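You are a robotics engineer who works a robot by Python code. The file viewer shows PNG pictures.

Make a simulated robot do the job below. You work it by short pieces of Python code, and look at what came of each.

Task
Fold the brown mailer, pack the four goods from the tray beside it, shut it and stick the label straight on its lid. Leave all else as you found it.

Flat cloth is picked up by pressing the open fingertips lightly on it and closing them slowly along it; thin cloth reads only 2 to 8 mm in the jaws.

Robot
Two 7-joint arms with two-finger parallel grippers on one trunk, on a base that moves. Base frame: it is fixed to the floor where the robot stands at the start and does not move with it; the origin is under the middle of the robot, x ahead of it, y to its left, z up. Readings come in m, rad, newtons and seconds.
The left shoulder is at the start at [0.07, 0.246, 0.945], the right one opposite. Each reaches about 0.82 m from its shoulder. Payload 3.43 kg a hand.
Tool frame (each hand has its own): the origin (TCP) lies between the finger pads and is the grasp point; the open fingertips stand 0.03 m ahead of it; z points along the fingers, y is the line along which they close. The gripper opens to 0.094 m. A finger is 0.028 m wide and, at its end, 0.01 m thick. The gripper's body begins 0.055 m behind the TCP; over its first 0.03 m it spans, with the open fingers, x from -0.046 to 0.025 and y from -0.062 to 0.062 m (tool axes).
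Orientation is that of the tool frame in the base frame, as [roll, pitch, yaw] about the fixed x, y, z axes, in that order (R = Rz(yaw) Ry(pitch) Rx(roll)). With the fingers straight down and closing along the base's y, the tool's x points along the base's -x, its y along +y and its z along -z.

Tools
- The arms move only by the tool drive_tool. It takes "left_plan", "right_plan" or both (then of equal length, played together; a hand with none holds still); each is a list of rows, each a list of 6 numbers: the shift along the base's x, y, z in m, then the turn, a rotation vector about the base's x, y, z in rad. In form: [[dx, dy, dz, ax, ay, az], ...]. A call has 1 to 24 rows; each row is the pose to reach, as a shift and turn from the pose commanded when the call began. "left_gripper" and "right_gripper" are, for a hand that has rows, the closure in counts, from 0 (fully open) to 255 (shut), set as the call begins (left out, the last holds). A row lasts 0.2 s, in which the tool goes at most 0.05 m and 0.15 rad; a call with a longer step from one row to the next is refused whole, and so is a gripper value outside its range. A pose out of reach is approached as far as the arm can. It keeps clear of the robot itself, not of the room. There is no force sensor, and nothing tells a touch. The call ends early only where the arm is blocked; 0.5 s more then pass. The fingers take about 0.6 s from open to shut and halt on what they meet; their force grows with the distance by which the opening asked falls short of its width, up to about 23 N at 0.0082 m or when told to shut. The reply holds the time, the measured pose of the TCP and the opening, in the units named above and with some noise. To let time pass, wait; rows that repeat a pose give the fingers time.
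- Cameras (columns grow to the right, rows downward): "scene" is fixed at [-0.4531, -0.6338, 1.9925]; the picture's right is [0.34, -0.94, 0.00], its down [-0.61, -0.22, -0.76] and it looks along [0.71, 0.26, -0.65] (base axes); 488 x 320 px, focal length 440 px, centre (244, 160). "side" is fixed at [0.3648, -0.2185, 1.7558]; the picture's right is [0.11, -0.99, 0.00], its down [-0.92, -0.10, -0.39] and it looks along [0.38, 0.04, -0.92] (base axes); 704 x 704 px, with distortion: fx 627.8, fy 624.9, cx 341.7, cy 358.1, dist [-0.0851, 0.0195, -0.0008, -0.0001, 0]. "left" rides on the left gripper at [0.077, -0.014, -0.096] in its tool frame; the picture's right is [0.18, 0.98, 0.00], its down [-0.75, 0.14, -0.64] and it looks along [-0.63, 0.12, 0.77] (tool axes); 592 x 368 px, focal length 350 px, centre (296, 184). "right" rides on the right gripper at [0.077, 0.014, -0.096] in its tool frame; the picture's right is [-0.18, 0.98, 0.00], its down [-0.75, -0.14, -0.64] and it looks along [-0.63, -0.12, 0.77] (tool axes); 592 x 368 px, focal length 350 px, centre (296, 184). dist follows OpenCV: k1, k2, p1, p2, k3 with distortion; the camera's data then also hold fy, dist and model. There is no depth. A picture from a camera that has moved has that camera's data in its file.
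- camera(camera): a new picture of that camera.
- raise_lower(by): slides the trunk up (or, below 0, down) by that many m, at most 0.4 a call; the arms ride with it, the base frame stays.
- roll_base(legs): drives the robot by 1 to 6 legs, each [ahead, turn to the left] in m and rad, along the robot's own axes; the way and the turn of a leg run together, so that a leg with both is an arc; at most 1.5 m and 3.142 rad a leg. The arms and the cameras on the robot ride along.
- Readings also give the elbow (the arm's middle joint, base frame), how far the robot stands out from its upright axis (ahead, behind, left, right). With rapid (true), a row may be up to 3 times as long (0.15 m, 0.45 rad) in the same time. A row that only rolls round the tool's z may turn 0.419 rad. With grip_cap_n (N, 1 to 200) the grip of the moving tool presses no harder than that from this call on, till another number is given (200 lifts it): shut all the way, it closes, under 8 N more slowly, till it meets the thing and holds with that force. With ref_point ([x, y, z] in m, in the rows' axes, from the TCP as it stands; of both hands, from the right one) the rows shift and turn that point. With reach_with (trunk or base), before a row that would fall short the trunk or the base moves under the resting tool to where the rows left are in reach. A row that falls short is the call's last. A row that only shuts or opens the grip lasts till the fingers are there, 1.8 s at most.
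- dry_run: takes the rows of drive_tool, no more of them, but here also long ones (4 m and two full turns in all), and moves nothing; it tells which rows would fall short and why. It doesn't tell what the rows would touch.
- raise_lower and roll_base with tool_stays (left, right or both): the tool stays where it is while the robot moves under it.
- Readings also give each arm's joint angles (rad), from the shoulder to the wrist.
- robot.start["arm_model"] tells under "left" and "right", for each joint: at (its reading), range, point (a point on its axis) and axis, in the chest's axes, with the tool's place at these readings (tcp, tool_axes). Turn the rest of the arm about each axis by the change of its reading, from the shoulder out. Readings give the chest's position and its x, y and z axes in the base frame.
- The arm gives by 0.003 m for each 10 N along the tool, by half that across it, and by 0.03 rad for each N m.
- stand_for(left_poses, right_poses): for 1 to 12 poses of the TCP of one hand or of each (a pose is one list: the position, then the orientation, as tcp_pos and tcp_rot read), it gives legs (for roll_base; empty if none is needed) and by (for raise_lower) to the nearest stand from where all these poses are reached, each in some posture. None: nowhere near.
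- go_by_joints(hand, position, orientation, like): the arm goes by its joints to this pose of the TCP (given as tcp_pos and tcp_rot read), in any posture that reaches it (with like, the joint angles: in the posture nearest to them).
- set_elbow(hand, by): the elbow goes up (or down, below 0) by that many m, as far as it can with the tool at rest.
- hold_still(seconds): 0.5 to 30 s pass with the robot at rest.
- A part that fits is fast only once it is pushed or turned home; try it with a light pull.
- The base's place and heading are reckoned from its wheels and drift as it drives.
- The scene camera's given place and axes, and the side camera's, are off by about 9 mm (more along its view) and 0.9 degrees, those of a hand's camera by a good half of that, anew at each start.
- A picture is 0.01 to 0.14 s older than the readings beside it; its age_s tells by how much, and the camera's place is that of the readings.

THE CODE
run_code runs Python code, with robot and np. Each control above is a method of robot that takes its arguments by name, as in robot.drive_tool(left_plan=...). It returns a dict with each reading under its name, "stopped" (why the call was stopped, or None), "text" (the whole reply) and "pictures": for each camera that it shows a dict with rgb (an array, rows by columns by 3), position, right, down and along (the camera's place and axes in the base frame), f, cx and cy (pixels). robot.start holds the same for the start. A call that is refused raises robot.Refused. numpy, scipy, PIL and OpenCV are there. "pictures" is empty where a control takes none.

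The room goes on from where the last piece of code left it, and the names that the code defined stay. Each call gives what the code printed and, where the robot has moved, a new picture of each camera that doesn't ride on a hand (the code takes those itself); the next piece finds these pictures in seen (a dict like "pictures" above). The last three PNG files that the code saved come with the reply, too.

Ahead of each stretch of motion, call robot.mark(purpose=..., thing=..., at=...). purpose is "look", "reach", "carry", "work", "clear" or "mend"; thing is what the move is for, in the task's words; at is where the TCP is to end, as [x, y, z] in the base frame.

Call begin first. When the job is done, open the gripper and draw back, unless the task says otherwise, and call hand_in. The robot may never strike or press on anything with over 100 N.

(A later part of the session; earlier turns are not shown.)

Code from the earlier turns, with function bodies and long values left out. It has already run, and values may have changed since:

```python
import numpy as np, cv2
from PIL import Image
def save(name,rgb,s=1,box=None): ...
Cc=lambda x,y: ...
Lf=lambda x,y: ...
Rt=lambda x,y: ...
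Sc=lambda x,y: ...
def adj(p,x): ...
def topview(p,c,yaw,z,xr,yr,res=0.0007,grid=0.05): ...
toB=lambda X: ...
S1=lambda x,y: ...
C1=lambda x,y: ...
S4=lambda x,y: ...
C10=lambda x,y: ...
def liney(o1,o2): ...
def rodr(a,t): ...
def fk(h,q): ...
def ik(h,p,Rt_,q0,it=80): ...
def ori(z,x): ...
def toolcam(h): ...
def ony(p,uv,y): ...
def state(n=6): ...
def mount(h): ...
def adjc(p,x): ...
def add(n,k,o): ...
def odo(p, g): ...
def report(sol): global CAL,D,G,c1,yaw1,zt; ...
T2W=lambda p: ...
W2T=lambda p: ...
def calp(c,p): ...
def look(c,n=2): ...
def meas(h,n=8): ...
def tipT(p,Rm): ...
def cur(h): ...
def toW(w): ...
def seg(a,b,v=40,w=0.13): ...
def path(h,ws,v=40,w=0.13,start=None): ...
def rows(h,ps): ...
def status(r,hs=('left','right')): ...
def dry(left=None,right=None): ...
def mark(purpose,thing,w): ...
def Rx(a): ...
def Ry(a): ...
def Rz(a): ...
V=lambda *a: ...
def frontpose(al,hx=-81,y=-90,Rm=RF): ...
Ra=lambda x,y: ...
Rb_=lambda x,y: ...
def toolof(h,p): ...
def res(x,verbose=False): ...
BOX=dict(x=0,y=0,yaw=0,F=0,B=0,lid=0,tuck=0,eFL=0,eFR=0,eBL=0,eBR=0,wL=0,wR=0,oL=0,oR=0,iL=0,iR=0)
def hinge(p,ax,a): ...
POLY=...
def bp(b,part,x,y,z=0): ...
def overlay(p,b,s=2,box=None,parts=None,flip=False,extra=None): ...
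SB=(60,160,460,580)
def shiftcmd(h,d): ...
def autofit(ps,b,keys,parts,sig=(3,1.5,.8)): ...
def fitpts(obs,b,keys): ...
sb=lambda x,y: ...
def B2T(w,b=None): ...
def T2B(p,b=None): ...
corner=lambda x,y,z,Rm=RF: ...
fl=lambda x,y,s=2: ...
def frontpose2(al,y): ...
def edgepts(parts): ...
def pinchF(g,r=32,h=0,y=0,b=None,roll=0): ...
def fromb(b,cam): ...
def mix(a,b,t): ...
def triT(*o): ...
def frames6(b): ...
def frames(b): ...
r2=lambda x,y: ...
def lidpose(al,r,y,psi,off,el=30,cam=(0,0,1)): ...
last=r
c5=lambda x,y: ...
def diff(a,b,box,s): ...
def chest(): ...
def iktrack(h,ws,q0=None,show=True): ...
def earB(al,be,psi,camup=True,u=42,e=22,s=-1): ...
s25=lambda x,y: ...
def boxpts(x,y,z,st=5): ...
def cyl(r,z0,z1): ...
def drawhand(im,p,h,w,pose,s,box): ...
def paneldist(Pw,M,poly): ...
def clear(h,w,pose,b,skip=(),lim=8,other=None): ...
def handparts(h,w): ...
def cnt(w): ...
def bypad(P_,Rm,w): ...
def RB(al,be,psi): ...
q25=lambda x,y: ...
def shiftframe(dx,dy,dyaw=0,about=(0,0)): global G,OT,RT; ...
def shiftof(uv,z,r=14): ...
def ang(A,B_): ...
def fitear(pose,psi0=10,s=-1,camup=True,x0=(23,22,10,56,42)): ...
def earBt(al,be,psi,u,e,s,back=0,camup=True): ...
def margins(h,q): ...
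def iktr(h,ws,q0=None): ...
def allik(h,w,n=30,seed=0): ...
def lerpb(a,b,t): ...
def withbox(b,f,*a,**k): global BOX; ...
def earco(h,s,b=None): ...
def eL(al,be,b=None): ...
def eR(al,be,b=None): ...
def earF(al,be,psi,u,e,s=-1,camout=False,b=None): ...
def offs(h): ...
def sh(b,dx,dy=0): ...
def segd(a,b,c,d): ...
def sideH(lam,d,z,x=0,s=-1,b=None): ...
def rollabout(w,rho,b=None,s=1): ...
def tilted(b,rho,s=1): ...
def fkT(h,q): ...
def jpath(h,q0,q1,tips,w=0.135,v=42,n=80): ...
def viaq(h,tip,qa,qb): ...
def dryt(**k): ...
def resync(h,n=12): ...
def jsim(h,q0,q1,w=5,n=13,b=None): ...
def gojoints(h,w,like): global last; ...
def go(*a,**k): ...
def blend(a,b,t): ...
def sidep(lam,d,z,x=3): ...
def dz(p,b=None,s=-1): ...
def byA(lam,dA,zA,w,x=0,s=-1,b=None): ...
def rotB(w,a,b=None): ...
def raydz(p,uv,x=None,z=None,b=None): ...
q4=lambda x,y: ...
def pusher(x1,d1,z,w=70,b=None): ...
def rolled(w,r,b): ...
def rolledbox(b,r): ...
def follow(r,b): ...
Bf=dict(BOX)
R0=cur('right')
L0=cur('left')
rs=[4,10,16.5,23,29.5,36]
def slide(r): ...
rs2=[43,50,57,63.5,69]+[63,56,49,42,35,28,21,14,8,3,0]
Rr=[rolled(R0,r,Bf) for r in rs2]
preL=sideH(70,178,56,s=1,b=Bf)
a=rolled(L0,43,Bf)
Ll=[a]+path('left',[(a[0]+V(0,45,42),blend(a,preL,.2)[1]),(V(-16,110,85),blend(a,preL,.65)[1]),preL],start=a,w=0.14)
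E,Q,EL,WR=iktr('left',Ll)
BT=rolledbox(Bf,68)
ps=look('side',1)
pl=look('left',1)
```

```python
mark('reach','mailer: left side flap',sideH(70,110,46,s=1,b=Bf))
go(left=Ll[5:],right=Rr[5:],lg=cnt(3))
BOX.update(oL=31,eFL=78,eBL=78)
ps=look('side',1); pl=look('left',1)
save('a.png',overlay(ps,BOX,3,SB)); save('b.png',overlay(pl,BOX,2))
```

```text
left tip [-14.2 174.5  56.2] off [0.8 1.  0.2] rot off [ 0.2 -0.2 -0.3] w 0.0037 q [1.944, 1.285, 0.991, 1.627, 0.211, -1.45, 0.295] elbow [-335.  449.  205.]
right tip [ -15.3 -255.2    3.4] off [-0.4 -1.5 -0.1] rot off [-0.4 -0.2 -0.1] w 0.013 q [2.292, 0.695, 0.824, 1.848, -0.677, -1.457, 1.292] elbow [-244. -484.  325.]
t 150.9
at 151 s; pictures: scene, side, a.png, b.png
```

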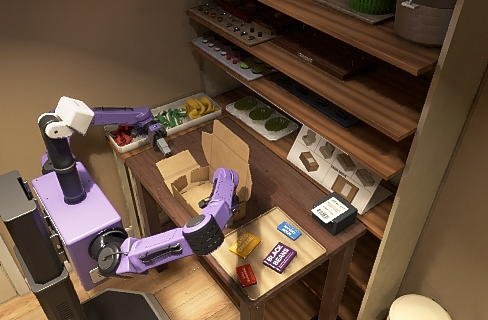

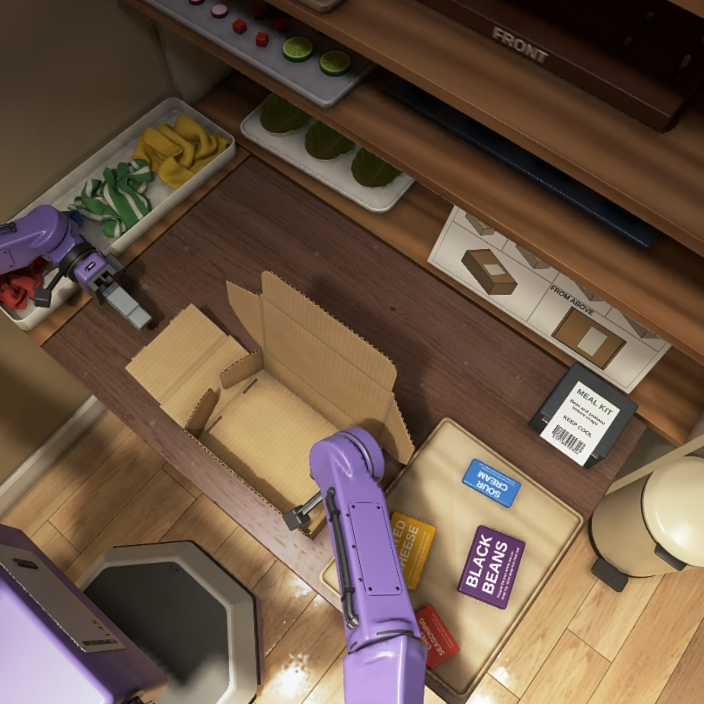

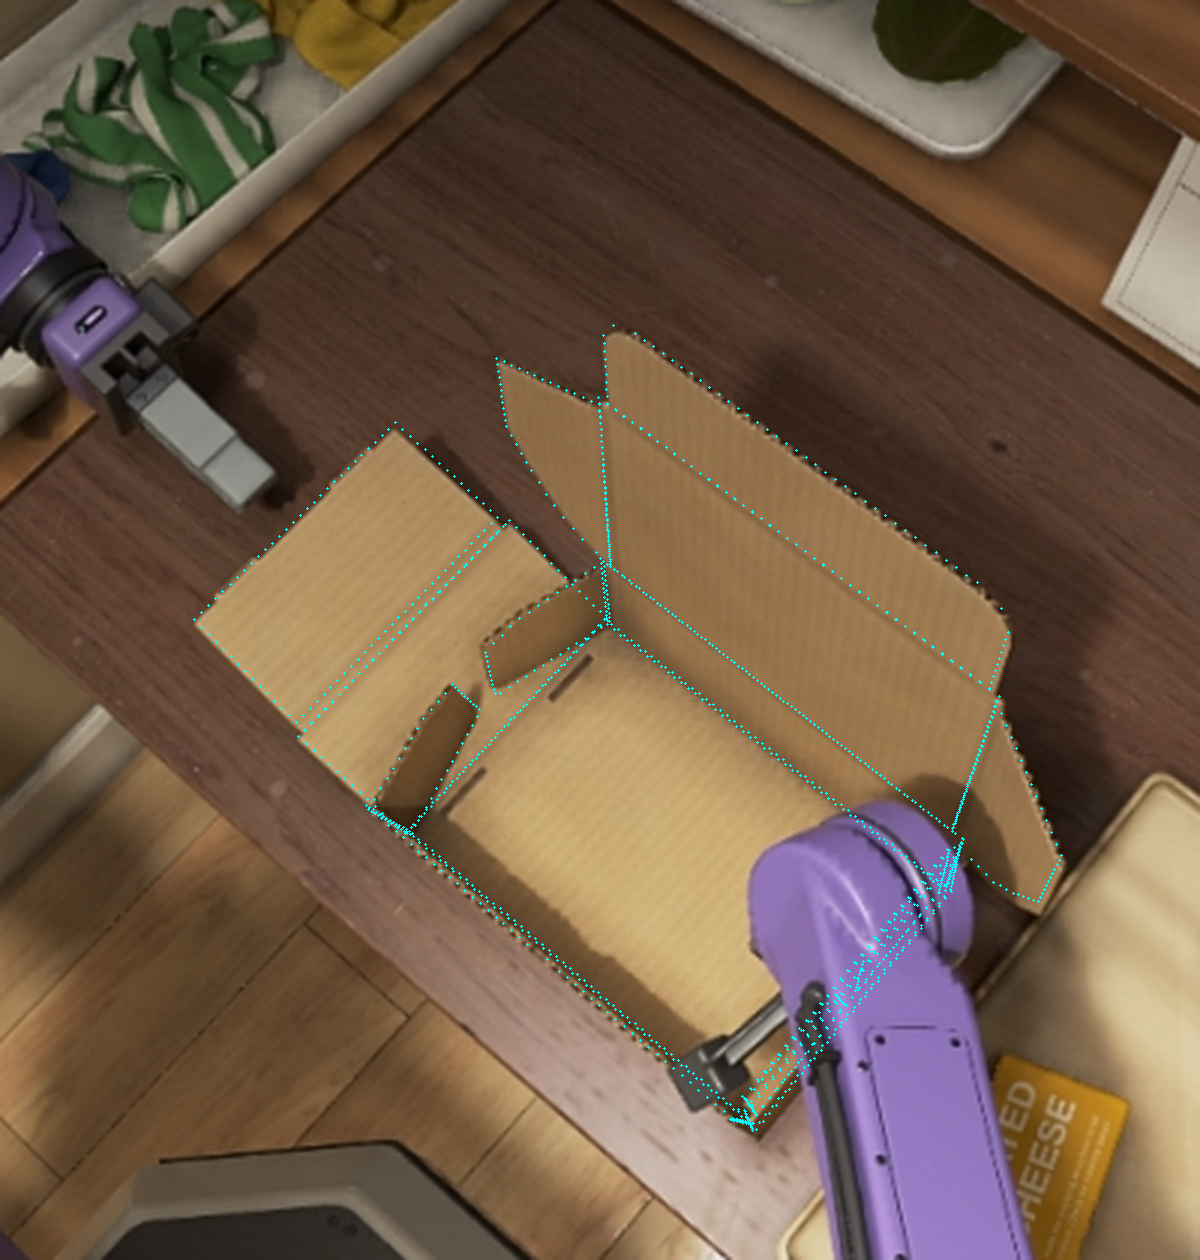

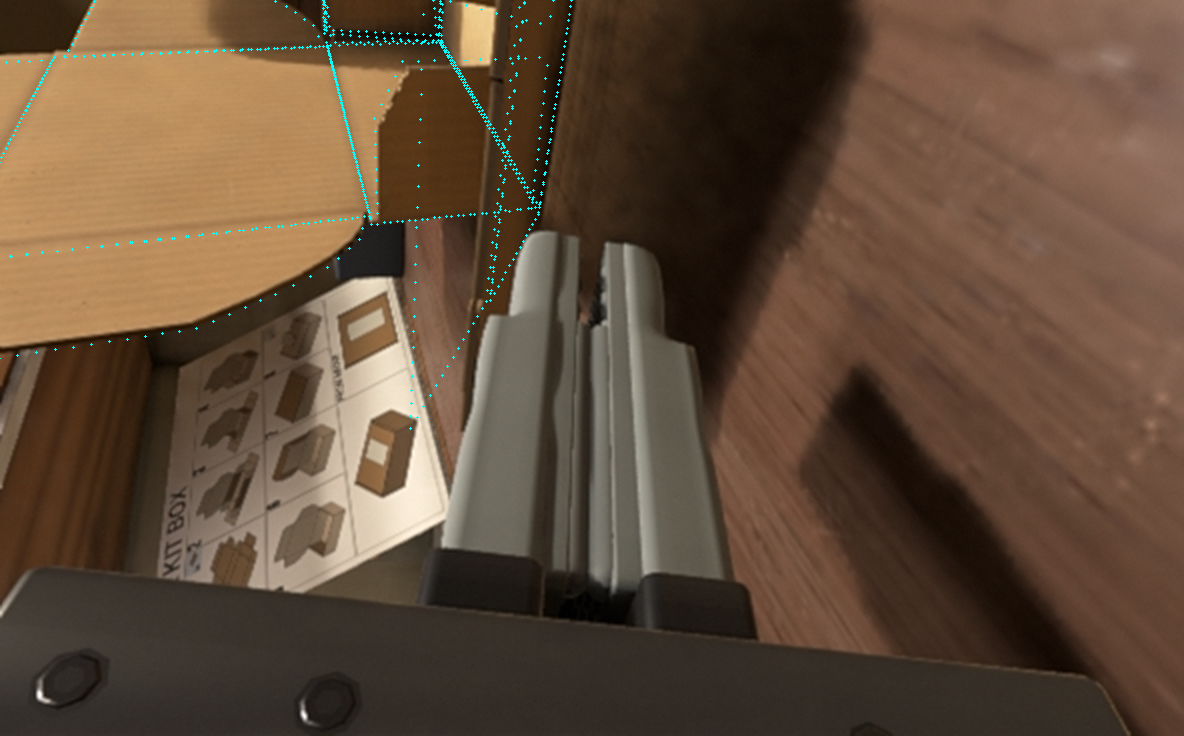

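```python
obs=[(ps,sb(551,699),'base',(27,119.7)),(ps,sb(590,658),'base',(60,119.7)),(ps,sb(446,813),'base',(-60,119.7)),(ps,sb(485,770),'base',(-27,119.7)),(ps,sb(394,430),'iL',(76,287)),(ps,sb(195,625),'iL',(-76,287)),(pl,r2(497,80),'iL',(-27,289,-1.2)),(pl,r2(479,303),'iL',(27,289,-1.2)),(ps,sb(483,643),'eBL',(141.6,200.3)),(ps,sb(450,687),'eFL',(-142,200.3)),(pl,r2(408,71),'eBL',(141.6,200.3)),(pl,r2(377,222),'B',(157,122.5)),(ps,sb(998,698),'lid',(319,-115.5))]
f=fitpts(obs,BOX,['x','y','yaw','oL','iL','eBL','eFL','B']);print(f);BOX.update(f)
print(dz(bp(BOX,'iL',0,287),s=1),dz(bp(BOX,'sL',0,207),s=1))
def sl(lam,d,z,x=0): return sideH(lam,d,z,x=x,s=1)
for d,z in((160,42),(140,34),(120,30),(108,36)): print(d,z,clear('left',3,sl(70,d,z),BOX,lim=20))
```

```text
res [-0.1 -0.8 -0.1 -1.3 -0.2 -0.1  0.3 -0.6 -1.2  0.4 -0.2  1.2  0.5  1.5 -0.9 -1.2 -1.7  0.6  0.1 -0.3 -0.  -0.3  0.  -1.2  1.3 -0.2]
{'x': -13.59, 'y': -132.62, 'yaw': 0.81, 'oL': 26.6, 'iL': -2.47, 'eBL': 71.32, 'eFL': 75.51, 'B': 84.67}
[  0.  145.4  69.1] [ 0.  72.4 36.3]
160 42 ['f-/iL 17', 'ring/bin 17', 'wrist/bin 6']
140 34 ['f-/iL 12', 'wrist/bin 5']
120 30 ['f-/iL 8', 'rail/table 18.2', 'wrist/bin 8']
108 36 ['f+/iL 15', 'f-/iL 0', 'wrist/bin 18']
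at 151 s; pictures: none, as the robot has not moved
```

```python
Rc=cur('right')
Ll=[sl(66,165,50),sl(66,141,38.5),sl(66,121,31),sl(68,113,41),sl(70,107,51)]
for w in Ll: print(clear('left',3,w,BOX,lim=15))
mark('work','mailer: raise left side wall',byA(74,1.8,54,54,s=1))
go(left=Ll,right=[Rc])
BOX.update(oL=34,iL=6)
ps=look('side',1); pl=look('left',1)
save('a.png',overlay(ps,BOX,3,SB)); save('b.png',overlay(pl,BOX,2))
```

```text
[]
['f-/iL 7']
['f-/iL 6']
['f+/iL 12', 'f-/iL 0']
['f+/iL 1', 'f-/iL 0']
left tip [-18.4 101.2  51.5] off [-1.5  1.3  0.5] rot off [ 0.3 -0.4 -0.3] w 0.0032 q [1.934, 1.213, 0.991, 1.773, 0.138, -1.175, 0.232] elbow [-318.  440.  210.]
right tip [ -15.2 -255.4    3.6] off [-0.3 -1.7  0.1] rot off [ 0.1 -0.2  0. ] w 0.013 q [2.29, 0.702, 0.826, 1.848, -0.675, -1.454, 1.285] elbow [-244. -486.  319.]
t 152.4
at 152 s; pictures: scene, side, a.png, b.png
```

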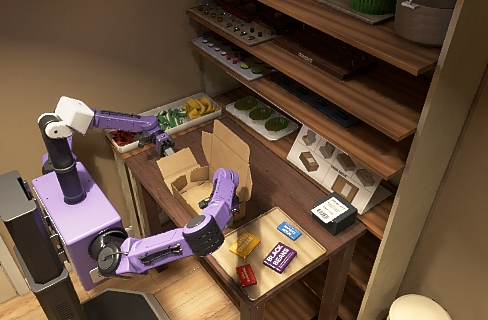

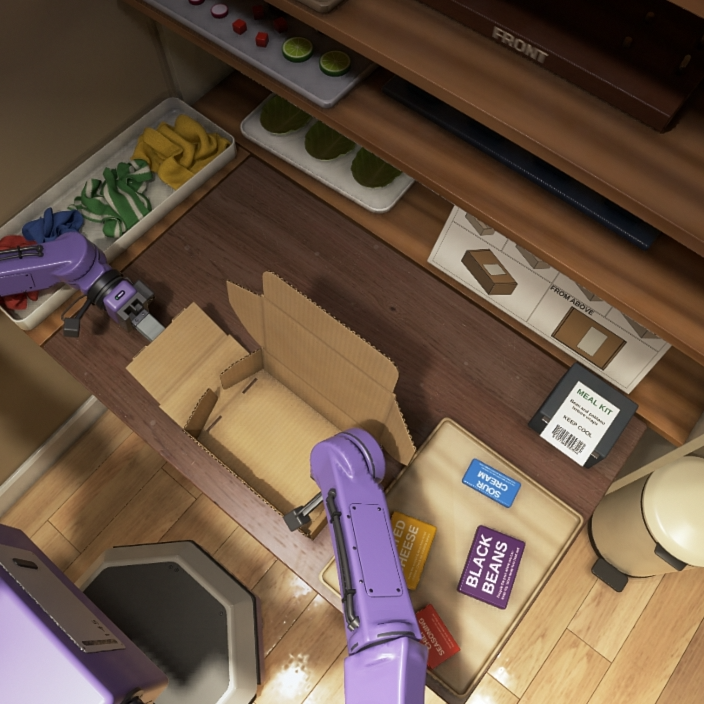

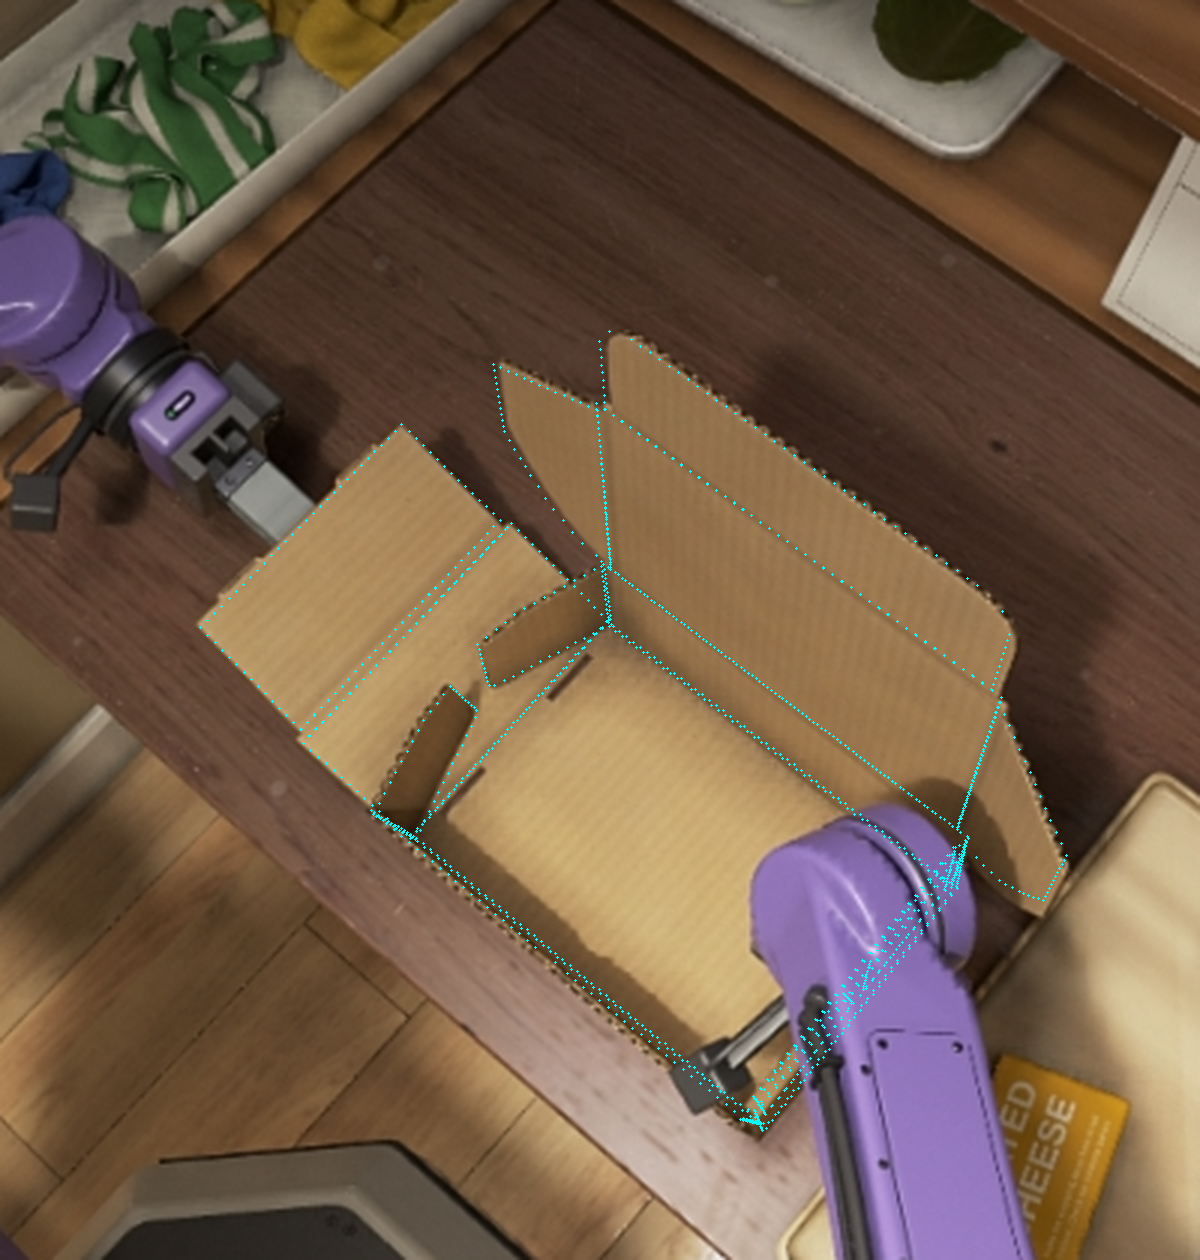

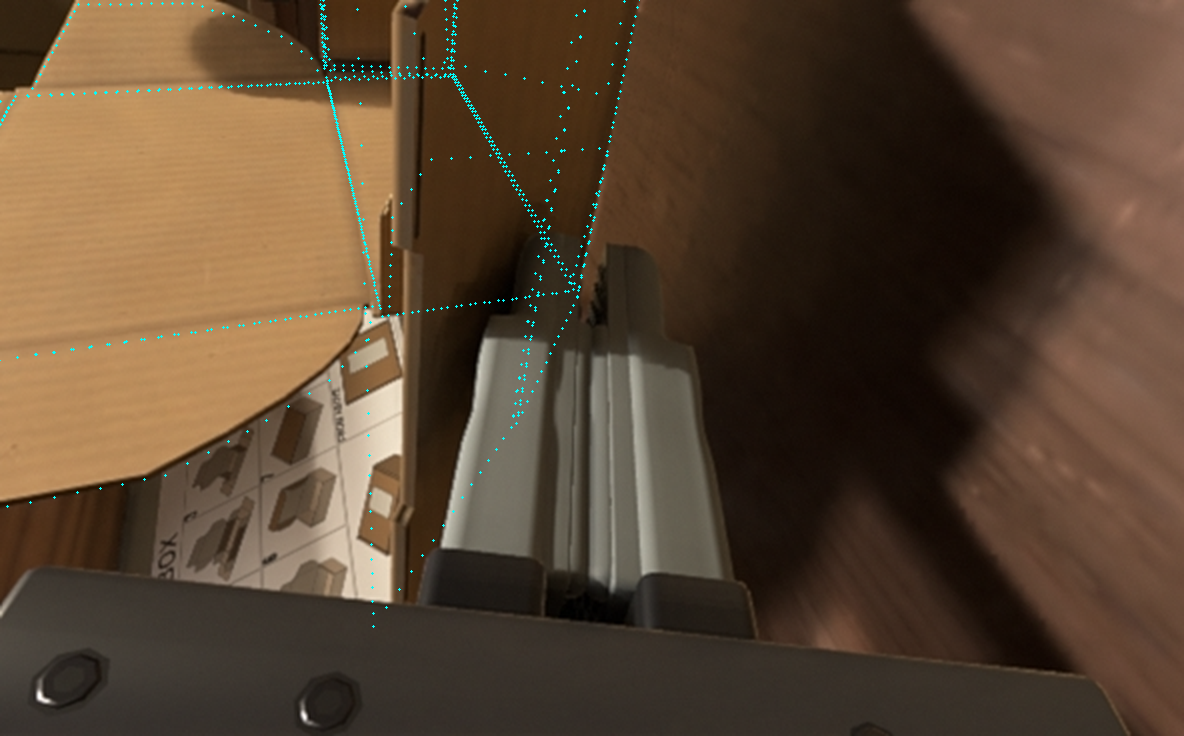

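```python
Rc=cur('right')
Ll=[sl(71,101,50),sl(72,91,54),sl(74.5,78,62),sl(77,65,68)]
go(left=Ll,right=[Rc],lg=cnt(54))
BOX.update(oL=55,iL=14)
ps=look('side',1); pl=look('left',1)
save('a.png',overlay(ps,BOX,3,SB)); save('b.png',overlay(pl,BOX,2))
```

```text
left tip [-15.   57.   67.8] off [ 1.3 -0.9 -0.2] rot off [ 0.3 -0.4 -0.3] w 0.0534 q [1.815, 1.161, 1.101, 1.801, 0.234, -1.079, 0.133] elbow [-300.  434.  203.]
right tip [ -15.1 -255.     3.7] off [-0.2 -1.4  0.2] rot off [ 0.5 -0.2 -0.1] w 0.0131 q [2.286, 0.707, 0.827, 1.848, -0.677, -1.449, 1.279] elbow [-245. -490.  323.]
t 153.8
at 154 s; pictures: scene, side, a.png, b.png
```

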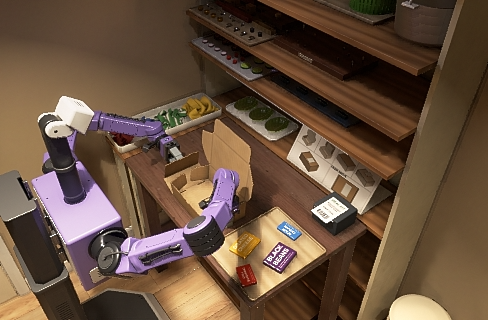

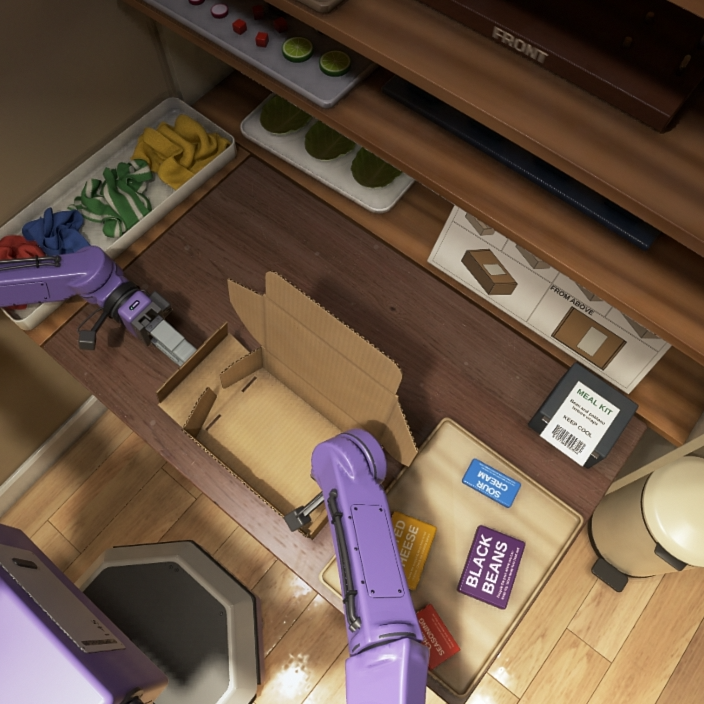

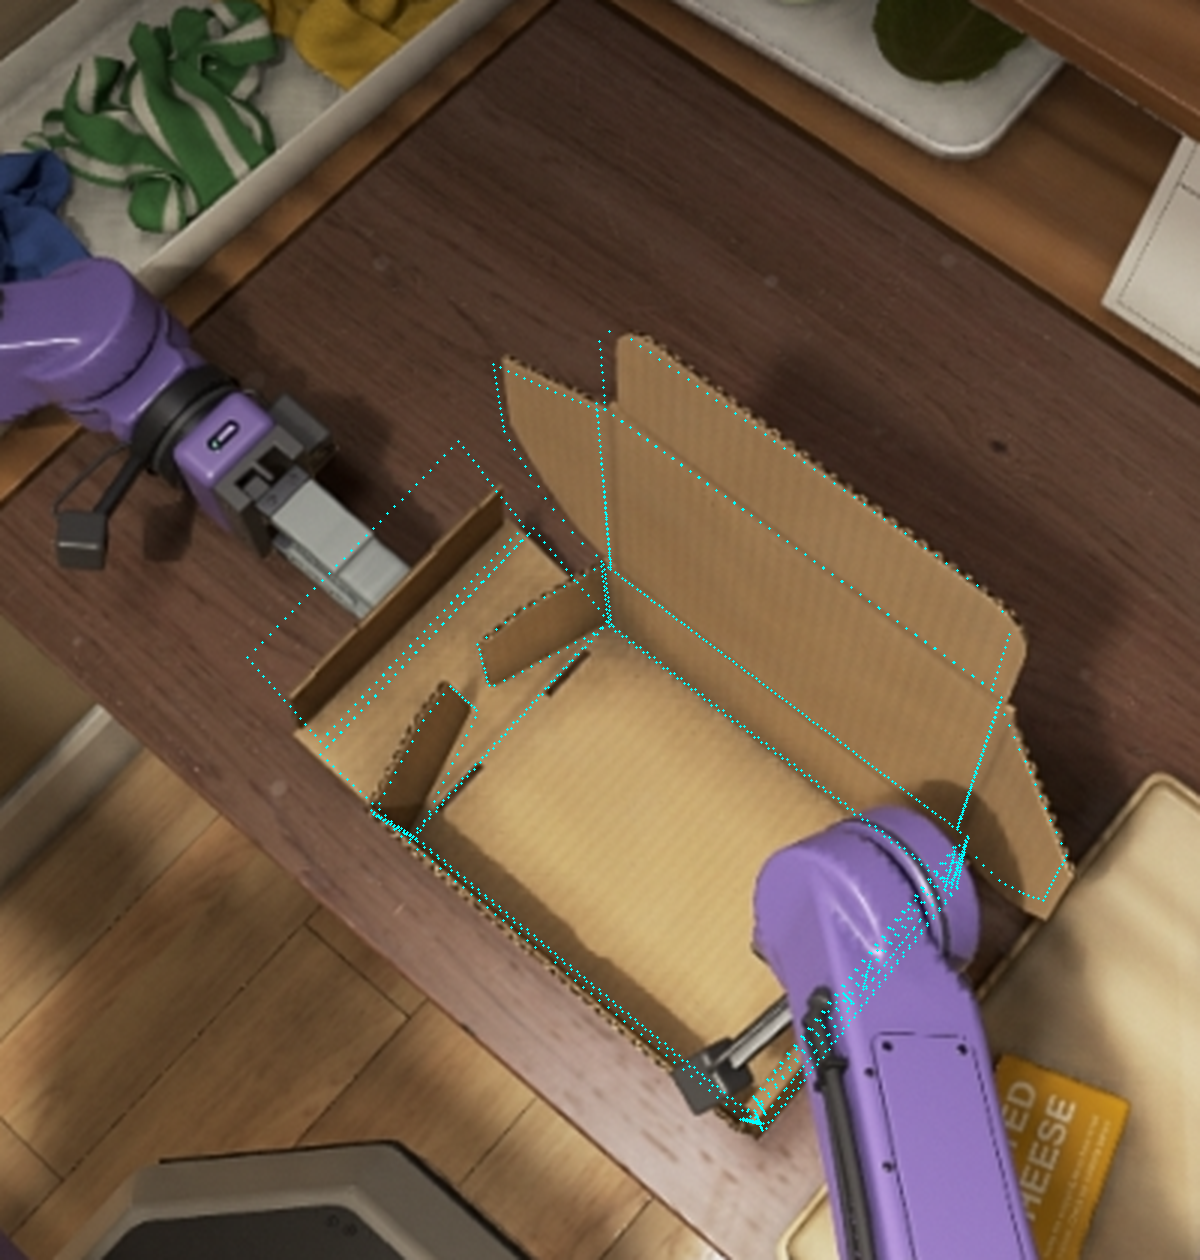

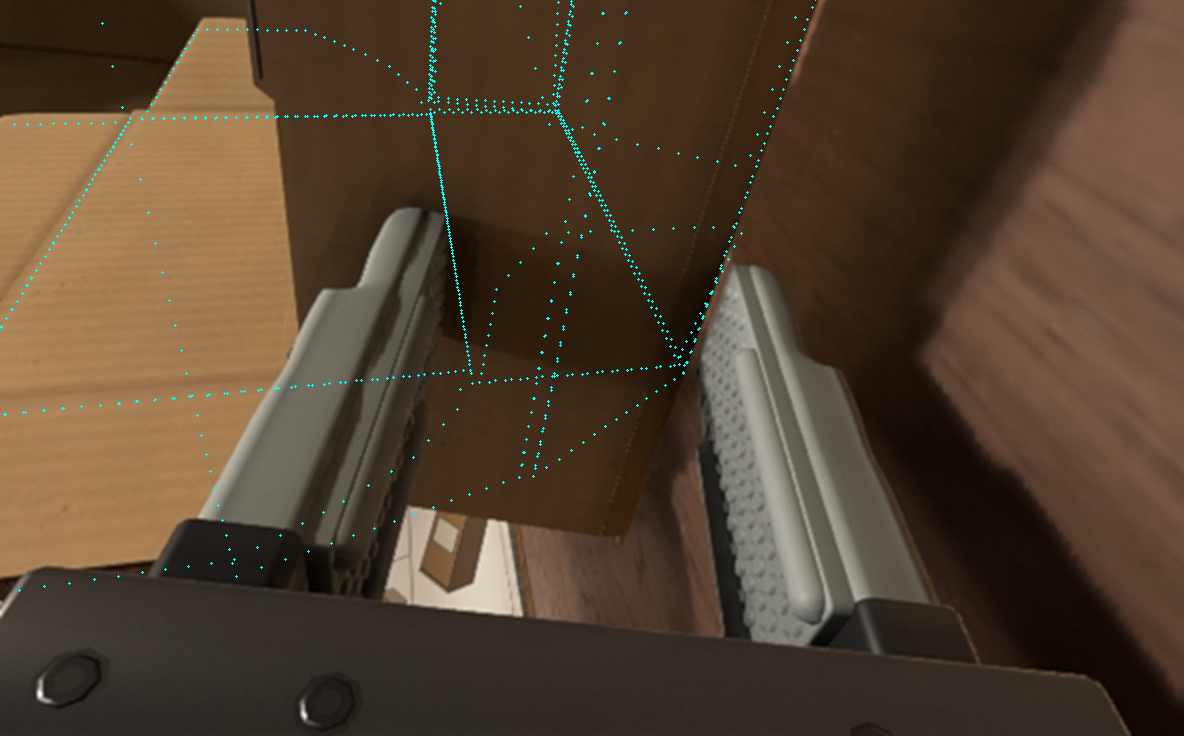

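```python
BT={**BOX,'oL':30,'iL':75,'z':3,'roll':1.5,'pitch':0}
obs=[(ps,sb(548,693),'base',(27,119.7)),(ps,sb(587,653),'base',(60,119.7)),(ps,sb(481,766),'base',(-27,119.7)),(ps,sb(497,490),'iL',(76,287)),(ps,sb(289,701),'iL',(-76,287)),(ps,sb(296,731),'oL',(-83.5,204.5)),(pl,r2(273,99),'iL',(-27,287,-2.4)),(pl,r2(624,543),'oL',(82.5,204.5,-2.4)),(ps,sb(479,641),'eBL',(141.6,200.3)),(ps,sb(443,683),'eFL',(-142,200.3)),(ps,sb(1012,706),'lid',(319,-115.5)),(ps,sb(607,404),'lid',(319,115.5)),(pl,r2(133,112),'lid',(319,-115.5)),(ps,sb(370,811),'F',(-160,122.5)),(ps,sb(755,1133),'base',(-81.5,-125.5))]
f=fitpts(obs,BT,['x','y','z','yaw','roll','oL','iL','eBL','eFL','B','F']);print(f);BT.update(f)
for nm,part,xy in(('hinge','base',(0,125.5)),('fold','sL',(0,207.5)),('tip','iL',(0,287)),('eB top','eBL',(153.5,177)),('eB bot','eBL',(85,197)),('eF top','eFL',(-154,177)),('eF bot','eFL',(-85.5,197))): print(nm,dz(bp(BT,part,*xy),BOX,s=1))
save('a.png',overlay(ps,BT,3,SB));save('b.png',overlay(pl,BT,2,parts=['oL','sL','iL']))
```

```text
res [-1.   0.1 -0.8 -0.8 -0.7 -0.4  0.1 -1.7 -0.2 -0.5 -1.1  2.1  1.2  0.3 -1.8 -1.  -1.   0.6  0.1 -0.3  0.5  0.6 -0.  -0.6 -0.   0.1 -1.1 -0.7  1.2 -0.3]
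{'x': -16.41, 'y': -131.36, 'z': 4.29, 'yaw': 0.4, 'roll': 1.8, 'oL': 26.99, 'iL': 77.33, 'eBL': 72.53, 'eFL': 74.03, 'B': 83.99, 'F': 83.45}
hinge [-1.9  1.2  8.2]
fold [-1.4 70.5 48.3]
tip [ -1.6  50.4 123.8]
eB top [34.7 10.8 85. ]
eB bot [ 8.6 19.  19.1]
eF top [-39.2   9.9  85.4]
eF bot [-12.3  17.3  19.7]
at 154 s; pictures: a.png, b.png
```

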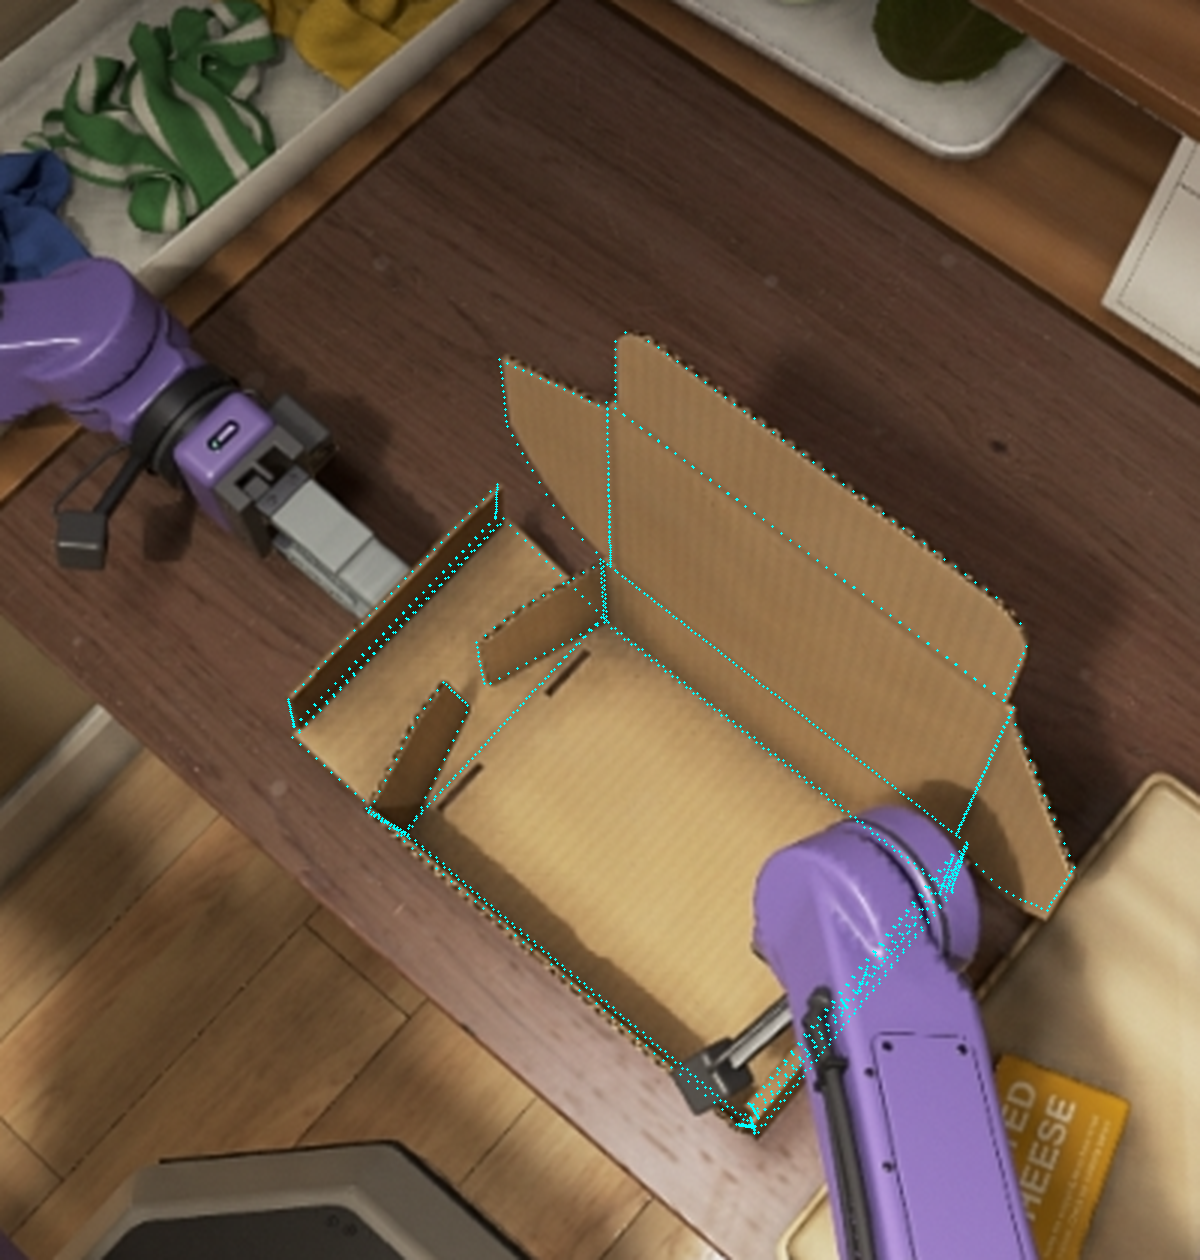

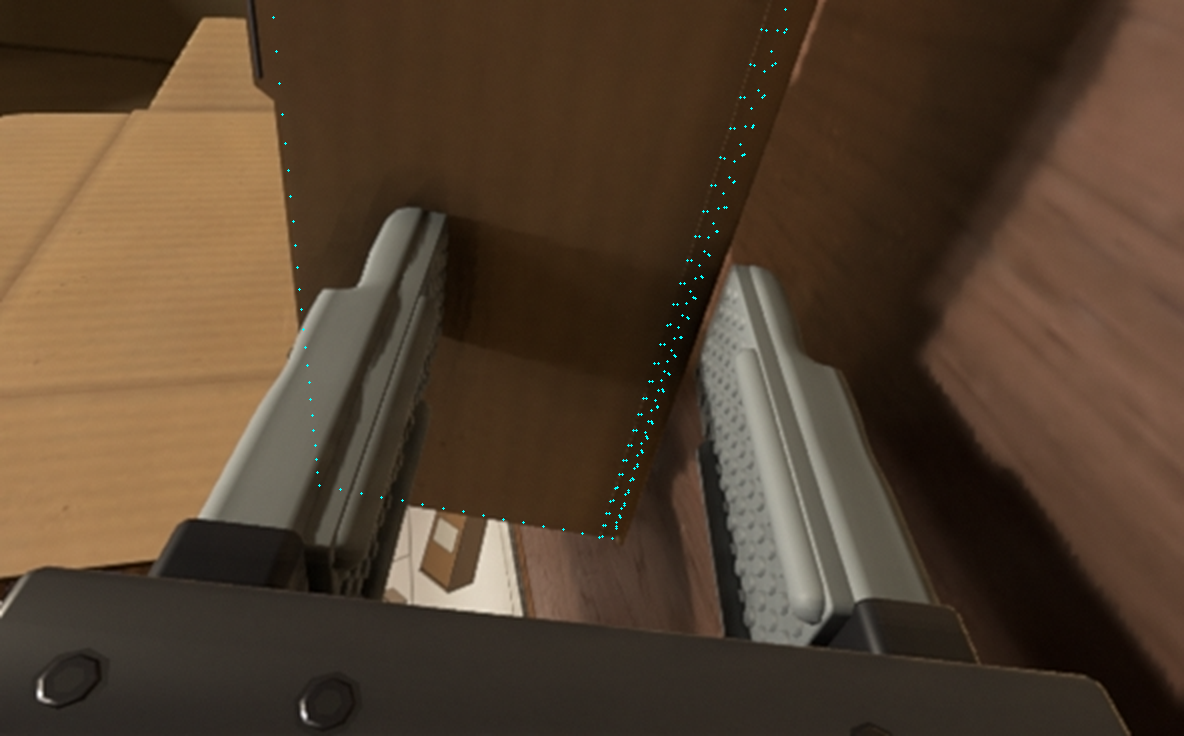

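```python
import inspect
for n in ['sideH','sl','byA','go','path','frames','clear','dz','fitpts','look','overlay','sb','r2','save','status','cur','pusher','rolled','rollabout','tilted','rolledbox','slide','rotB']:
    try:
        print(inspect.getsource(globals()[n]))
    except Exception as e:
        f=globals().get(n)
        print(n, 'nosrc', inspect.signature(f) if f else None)
print(BOX); print(BT)
status()
```

```text
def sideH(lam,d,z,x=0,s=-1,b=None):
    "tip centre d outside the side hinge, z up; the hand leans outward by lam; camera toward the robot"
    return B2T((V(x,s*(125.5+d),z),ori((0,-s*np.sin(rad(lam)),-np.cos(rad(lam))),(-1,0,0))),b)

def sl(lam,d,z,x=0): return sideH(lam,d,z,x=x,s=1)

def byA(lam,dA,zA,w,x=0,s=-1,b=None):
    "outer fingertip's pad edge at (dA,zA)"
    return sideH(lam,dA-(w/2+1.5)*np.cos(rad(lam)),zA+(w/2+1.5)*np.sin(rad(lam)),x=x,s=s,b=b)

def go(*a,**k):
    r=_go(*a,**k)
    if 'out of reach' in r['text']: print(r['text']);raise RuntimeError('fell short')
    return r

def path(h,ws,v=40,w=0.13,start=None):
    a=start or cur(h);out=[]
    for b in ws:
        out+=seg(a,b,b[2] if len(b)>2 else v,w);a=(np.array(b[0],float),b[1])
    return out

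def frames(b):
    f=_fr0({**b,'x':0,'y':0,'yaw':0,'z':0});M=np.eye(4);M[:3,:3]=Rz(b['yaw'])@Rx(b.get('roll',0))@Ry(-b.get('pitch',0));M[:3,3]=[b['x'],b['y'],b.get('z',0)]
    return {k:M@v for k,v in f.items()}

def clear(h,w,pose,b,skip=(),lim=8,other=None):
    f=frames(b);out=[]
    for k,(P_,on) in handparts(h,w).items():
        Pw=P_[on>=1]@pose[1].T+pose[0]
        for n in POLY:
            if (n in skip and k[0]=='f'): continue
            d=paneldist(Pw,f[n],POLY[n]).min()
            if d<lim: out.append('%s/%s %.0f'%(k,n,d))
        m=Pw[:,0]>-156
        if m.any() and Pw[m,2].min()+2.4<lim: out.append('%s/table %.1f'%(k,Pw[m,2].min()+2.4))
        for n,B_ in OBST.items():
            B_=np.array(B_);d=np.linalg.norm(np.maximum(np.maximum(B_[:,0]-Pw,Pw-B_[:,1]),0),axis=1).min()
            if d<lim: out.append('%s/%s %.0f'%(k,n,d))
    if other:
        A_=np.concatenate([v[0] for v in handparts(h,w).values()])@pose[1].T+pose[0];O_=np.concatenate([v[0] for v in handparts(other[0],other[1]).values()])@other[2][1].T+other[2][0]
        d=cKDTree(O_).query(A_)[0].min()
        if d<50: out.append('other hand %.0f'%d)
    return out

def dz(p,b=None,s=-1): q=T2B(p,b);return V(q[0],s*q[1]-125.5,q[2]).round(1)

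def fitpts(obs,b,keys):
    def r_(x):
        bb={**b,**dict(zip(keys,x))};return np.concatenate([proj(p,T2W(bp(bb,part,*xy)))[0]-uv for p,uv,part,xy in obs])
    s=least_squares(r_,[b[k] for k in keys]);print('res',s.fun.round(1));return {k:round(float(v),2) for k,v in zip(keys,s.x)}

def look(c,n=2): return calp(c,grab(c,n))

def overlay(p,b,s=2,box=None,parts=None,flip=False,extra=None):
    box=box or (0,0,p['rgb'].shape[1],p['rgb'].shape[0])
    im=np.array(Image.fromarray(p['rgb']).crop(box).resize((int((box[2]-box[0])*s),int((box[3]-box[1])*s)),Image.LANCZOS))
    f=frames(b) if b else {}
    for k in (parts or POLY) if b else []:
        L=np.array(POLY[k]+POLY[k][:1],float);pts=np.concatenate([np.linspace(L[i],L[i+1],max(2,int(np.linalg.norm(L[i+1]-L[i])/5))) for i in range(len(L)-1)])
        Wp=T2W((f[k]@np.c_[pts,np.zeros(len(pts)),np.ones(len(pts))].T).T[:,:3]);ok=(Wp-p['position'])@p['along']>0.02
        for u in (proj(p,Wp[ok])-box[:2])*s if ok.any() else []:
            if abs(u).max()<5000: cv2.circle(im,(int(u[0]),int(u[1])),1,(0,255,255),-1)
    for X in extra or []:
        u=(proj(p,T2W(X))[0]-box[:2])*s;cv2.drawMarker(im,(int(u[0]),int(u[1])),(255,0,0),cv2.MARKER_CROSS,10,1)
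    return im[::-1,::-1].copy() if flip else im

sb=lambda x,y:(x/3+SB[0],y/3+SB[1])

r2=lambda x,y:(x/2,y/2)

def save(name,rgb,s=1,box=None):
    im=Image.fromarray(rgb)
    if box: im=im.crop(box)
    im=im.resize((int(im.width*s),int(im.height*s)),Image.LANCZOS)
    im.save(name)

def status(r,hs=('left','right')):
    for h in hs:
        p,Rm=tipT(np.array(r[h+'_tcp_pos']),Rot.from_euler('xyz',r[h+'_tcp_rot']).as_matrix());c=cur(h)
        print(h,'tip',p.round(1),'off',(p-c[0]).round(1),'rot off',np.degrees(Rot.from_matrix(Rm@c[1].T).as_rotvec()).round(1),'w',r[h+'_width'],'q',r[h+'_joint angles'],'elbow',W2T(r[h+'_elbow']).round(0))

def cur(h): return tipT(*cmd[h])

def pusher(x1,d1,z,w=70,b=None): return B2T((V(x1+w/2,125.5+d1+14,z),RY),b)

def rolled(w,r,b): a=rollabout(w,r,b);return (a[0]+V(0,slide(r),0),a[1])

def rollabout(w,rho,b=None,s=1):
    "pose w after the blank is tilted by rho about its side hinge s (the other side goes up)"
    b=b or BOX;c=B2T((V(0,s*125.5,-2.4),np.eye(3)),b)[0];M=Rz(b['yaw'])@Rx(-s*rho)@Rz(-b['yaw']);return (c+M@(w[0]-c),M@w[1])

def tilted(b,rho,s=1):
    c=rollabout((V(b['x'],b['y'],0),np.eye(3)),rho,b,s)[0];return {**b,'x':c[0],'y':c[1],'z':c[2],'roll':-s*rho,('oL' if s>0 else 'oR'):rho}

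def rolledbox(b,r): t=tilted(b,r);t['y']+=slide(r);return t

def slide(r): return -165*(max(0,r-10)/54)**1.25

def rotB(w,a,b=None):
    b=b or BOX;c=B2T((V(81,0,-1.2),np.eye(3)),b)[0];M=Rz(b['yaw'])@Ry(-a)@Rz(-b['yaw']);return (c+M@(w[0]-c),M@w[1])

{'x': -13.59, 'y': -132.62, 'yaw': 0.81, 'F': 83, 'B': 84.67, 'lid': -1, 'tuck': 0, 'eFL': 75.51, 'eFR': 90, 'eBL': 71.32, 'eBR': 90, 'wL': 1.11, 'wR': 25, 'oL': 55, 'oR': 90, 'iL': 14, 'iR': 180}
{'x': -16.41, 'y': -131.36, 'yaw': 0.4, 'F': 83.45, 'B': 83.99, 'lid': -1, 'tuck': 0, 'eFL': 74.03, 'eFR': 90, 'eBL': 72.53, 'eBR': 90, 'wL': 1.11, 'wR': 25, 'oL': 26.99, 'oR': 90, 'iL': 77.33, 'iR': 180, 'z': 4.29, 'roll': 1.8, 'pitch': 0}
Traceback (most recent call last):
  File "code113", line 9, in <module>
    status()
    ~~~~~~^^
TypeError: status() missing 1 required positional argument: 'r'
at 154 s; pictures: none, as the robot has not moved
```

```python
ps=look('side',1);pc=look('scene',1);pl=look('left',1);pr=look('right',1)
print(SB)
save('a.png',ps['rgb'],3,SB)
im=np.concatenate([np.array(Image.fromarray(pl['rgb']).resize((1184,736),Image.LANCZOS)),np.array(Image.fromarray(pr['rgb']).resize((1184,736),Image.LANCZOS))],0)
Image.fromarray(im).save('b.png')
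save('c.png',pc['rgb'],3)
print(POLY)
status(last)
```

```text
(60, 160, 460, 580)
{'base': [(-81.5, 125.5), (81, 125.5), (81, -125.5), (-81.5, -125.5)], 'F': [(-81.5, 122.5), (-160, 122.5), (-160, 10.5), (-151, 0), (-160, -10.5), (-160, -122.5), (-81.5, -122.5)], 'B': [(81, 122.5), (159.5, 122.5), (159.5, -122.5), (81, -122.5)], 'lid': [(159.5, 115.5), (319, 115.5), (319, -115.5), (159.5, -115.5)], 'tuck': [(319, 110), (372, 110), (385, 104), (391, 91), (391, -91), (385, -104), (372, -110), (319, -110)], 'eFL': [(-85, 122.5), (-85.5, 197), (-89, 200.3), (-142, 200.3), (-154, 177), (-157.5, 122.5)], 'eBL': [(84.5, 122.5), (85, 197), (88.5, 200.3), (141.6, 200.3), (153.5, 177), (157, 122.5)], 'wL': [(162, 115.5), (166, 135), (181, 154), (201, 168), (228, 183), (288, 183), (313, 115.5)], 'oL': [(-83, 125.5), (-83.5, 204.5), (82.5, 204.5), (82, 125.5)], 'sL': [(-79, 204.5), (-79, 210.5), (79, 210.5), (79, 204.5)], 'iL': [(-79, 210.5), (-76, 287), (76, 287), (79, 210.5)], 'eFR': [(-85, -122.5), (-85.5, -197), (-89, -200.3), (-142, -200.3), (-154, -177), (-157.5, -122.5)], 'eBR': [(84.5, -122.5), (85, -197), (88.5, -200.3), (141.6, -200.3), (153.5, -177), (157, -122.5)], 'wR': [(162, -115.5), (166, -135), (181, -154), (201, -168), (228, -183), (288, -183), (313, -115.5)], 'oR': [(-83, -125.5), (-83.5, -204.5), (82.5, -204.5), (82, -125.5)], 'sR': [(-79, -204.5), (-79, -210.5), (79, -210.5), (79, -204.5)], 'iR': [(-79, -210.5), (-76, -287), (76, -287), (79, -210.5)]}
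left tip [-15.   57.   67.8] off [ 1.3 -0.9 -0.2] rot off [ 0.3 -0.4 -0.3] w 0.0534 q [1.815, 1.161, 1.101, 1.801, 0.234, -1.079, 0.133] elbow [-300.  434.  203.]
right tip [ -15.1 -255.     3.7] off [-0.2 -1.4  0.2] rot off [ 0.5 -0.2 -0.1] w 0.0131 q [2.286, 0.707, 0.827, 1.848, -0.677, -1.449, 1.279] elbow [-245. -490.  323.]
at 154 s; pictures: a.png, b.png, c.png
```

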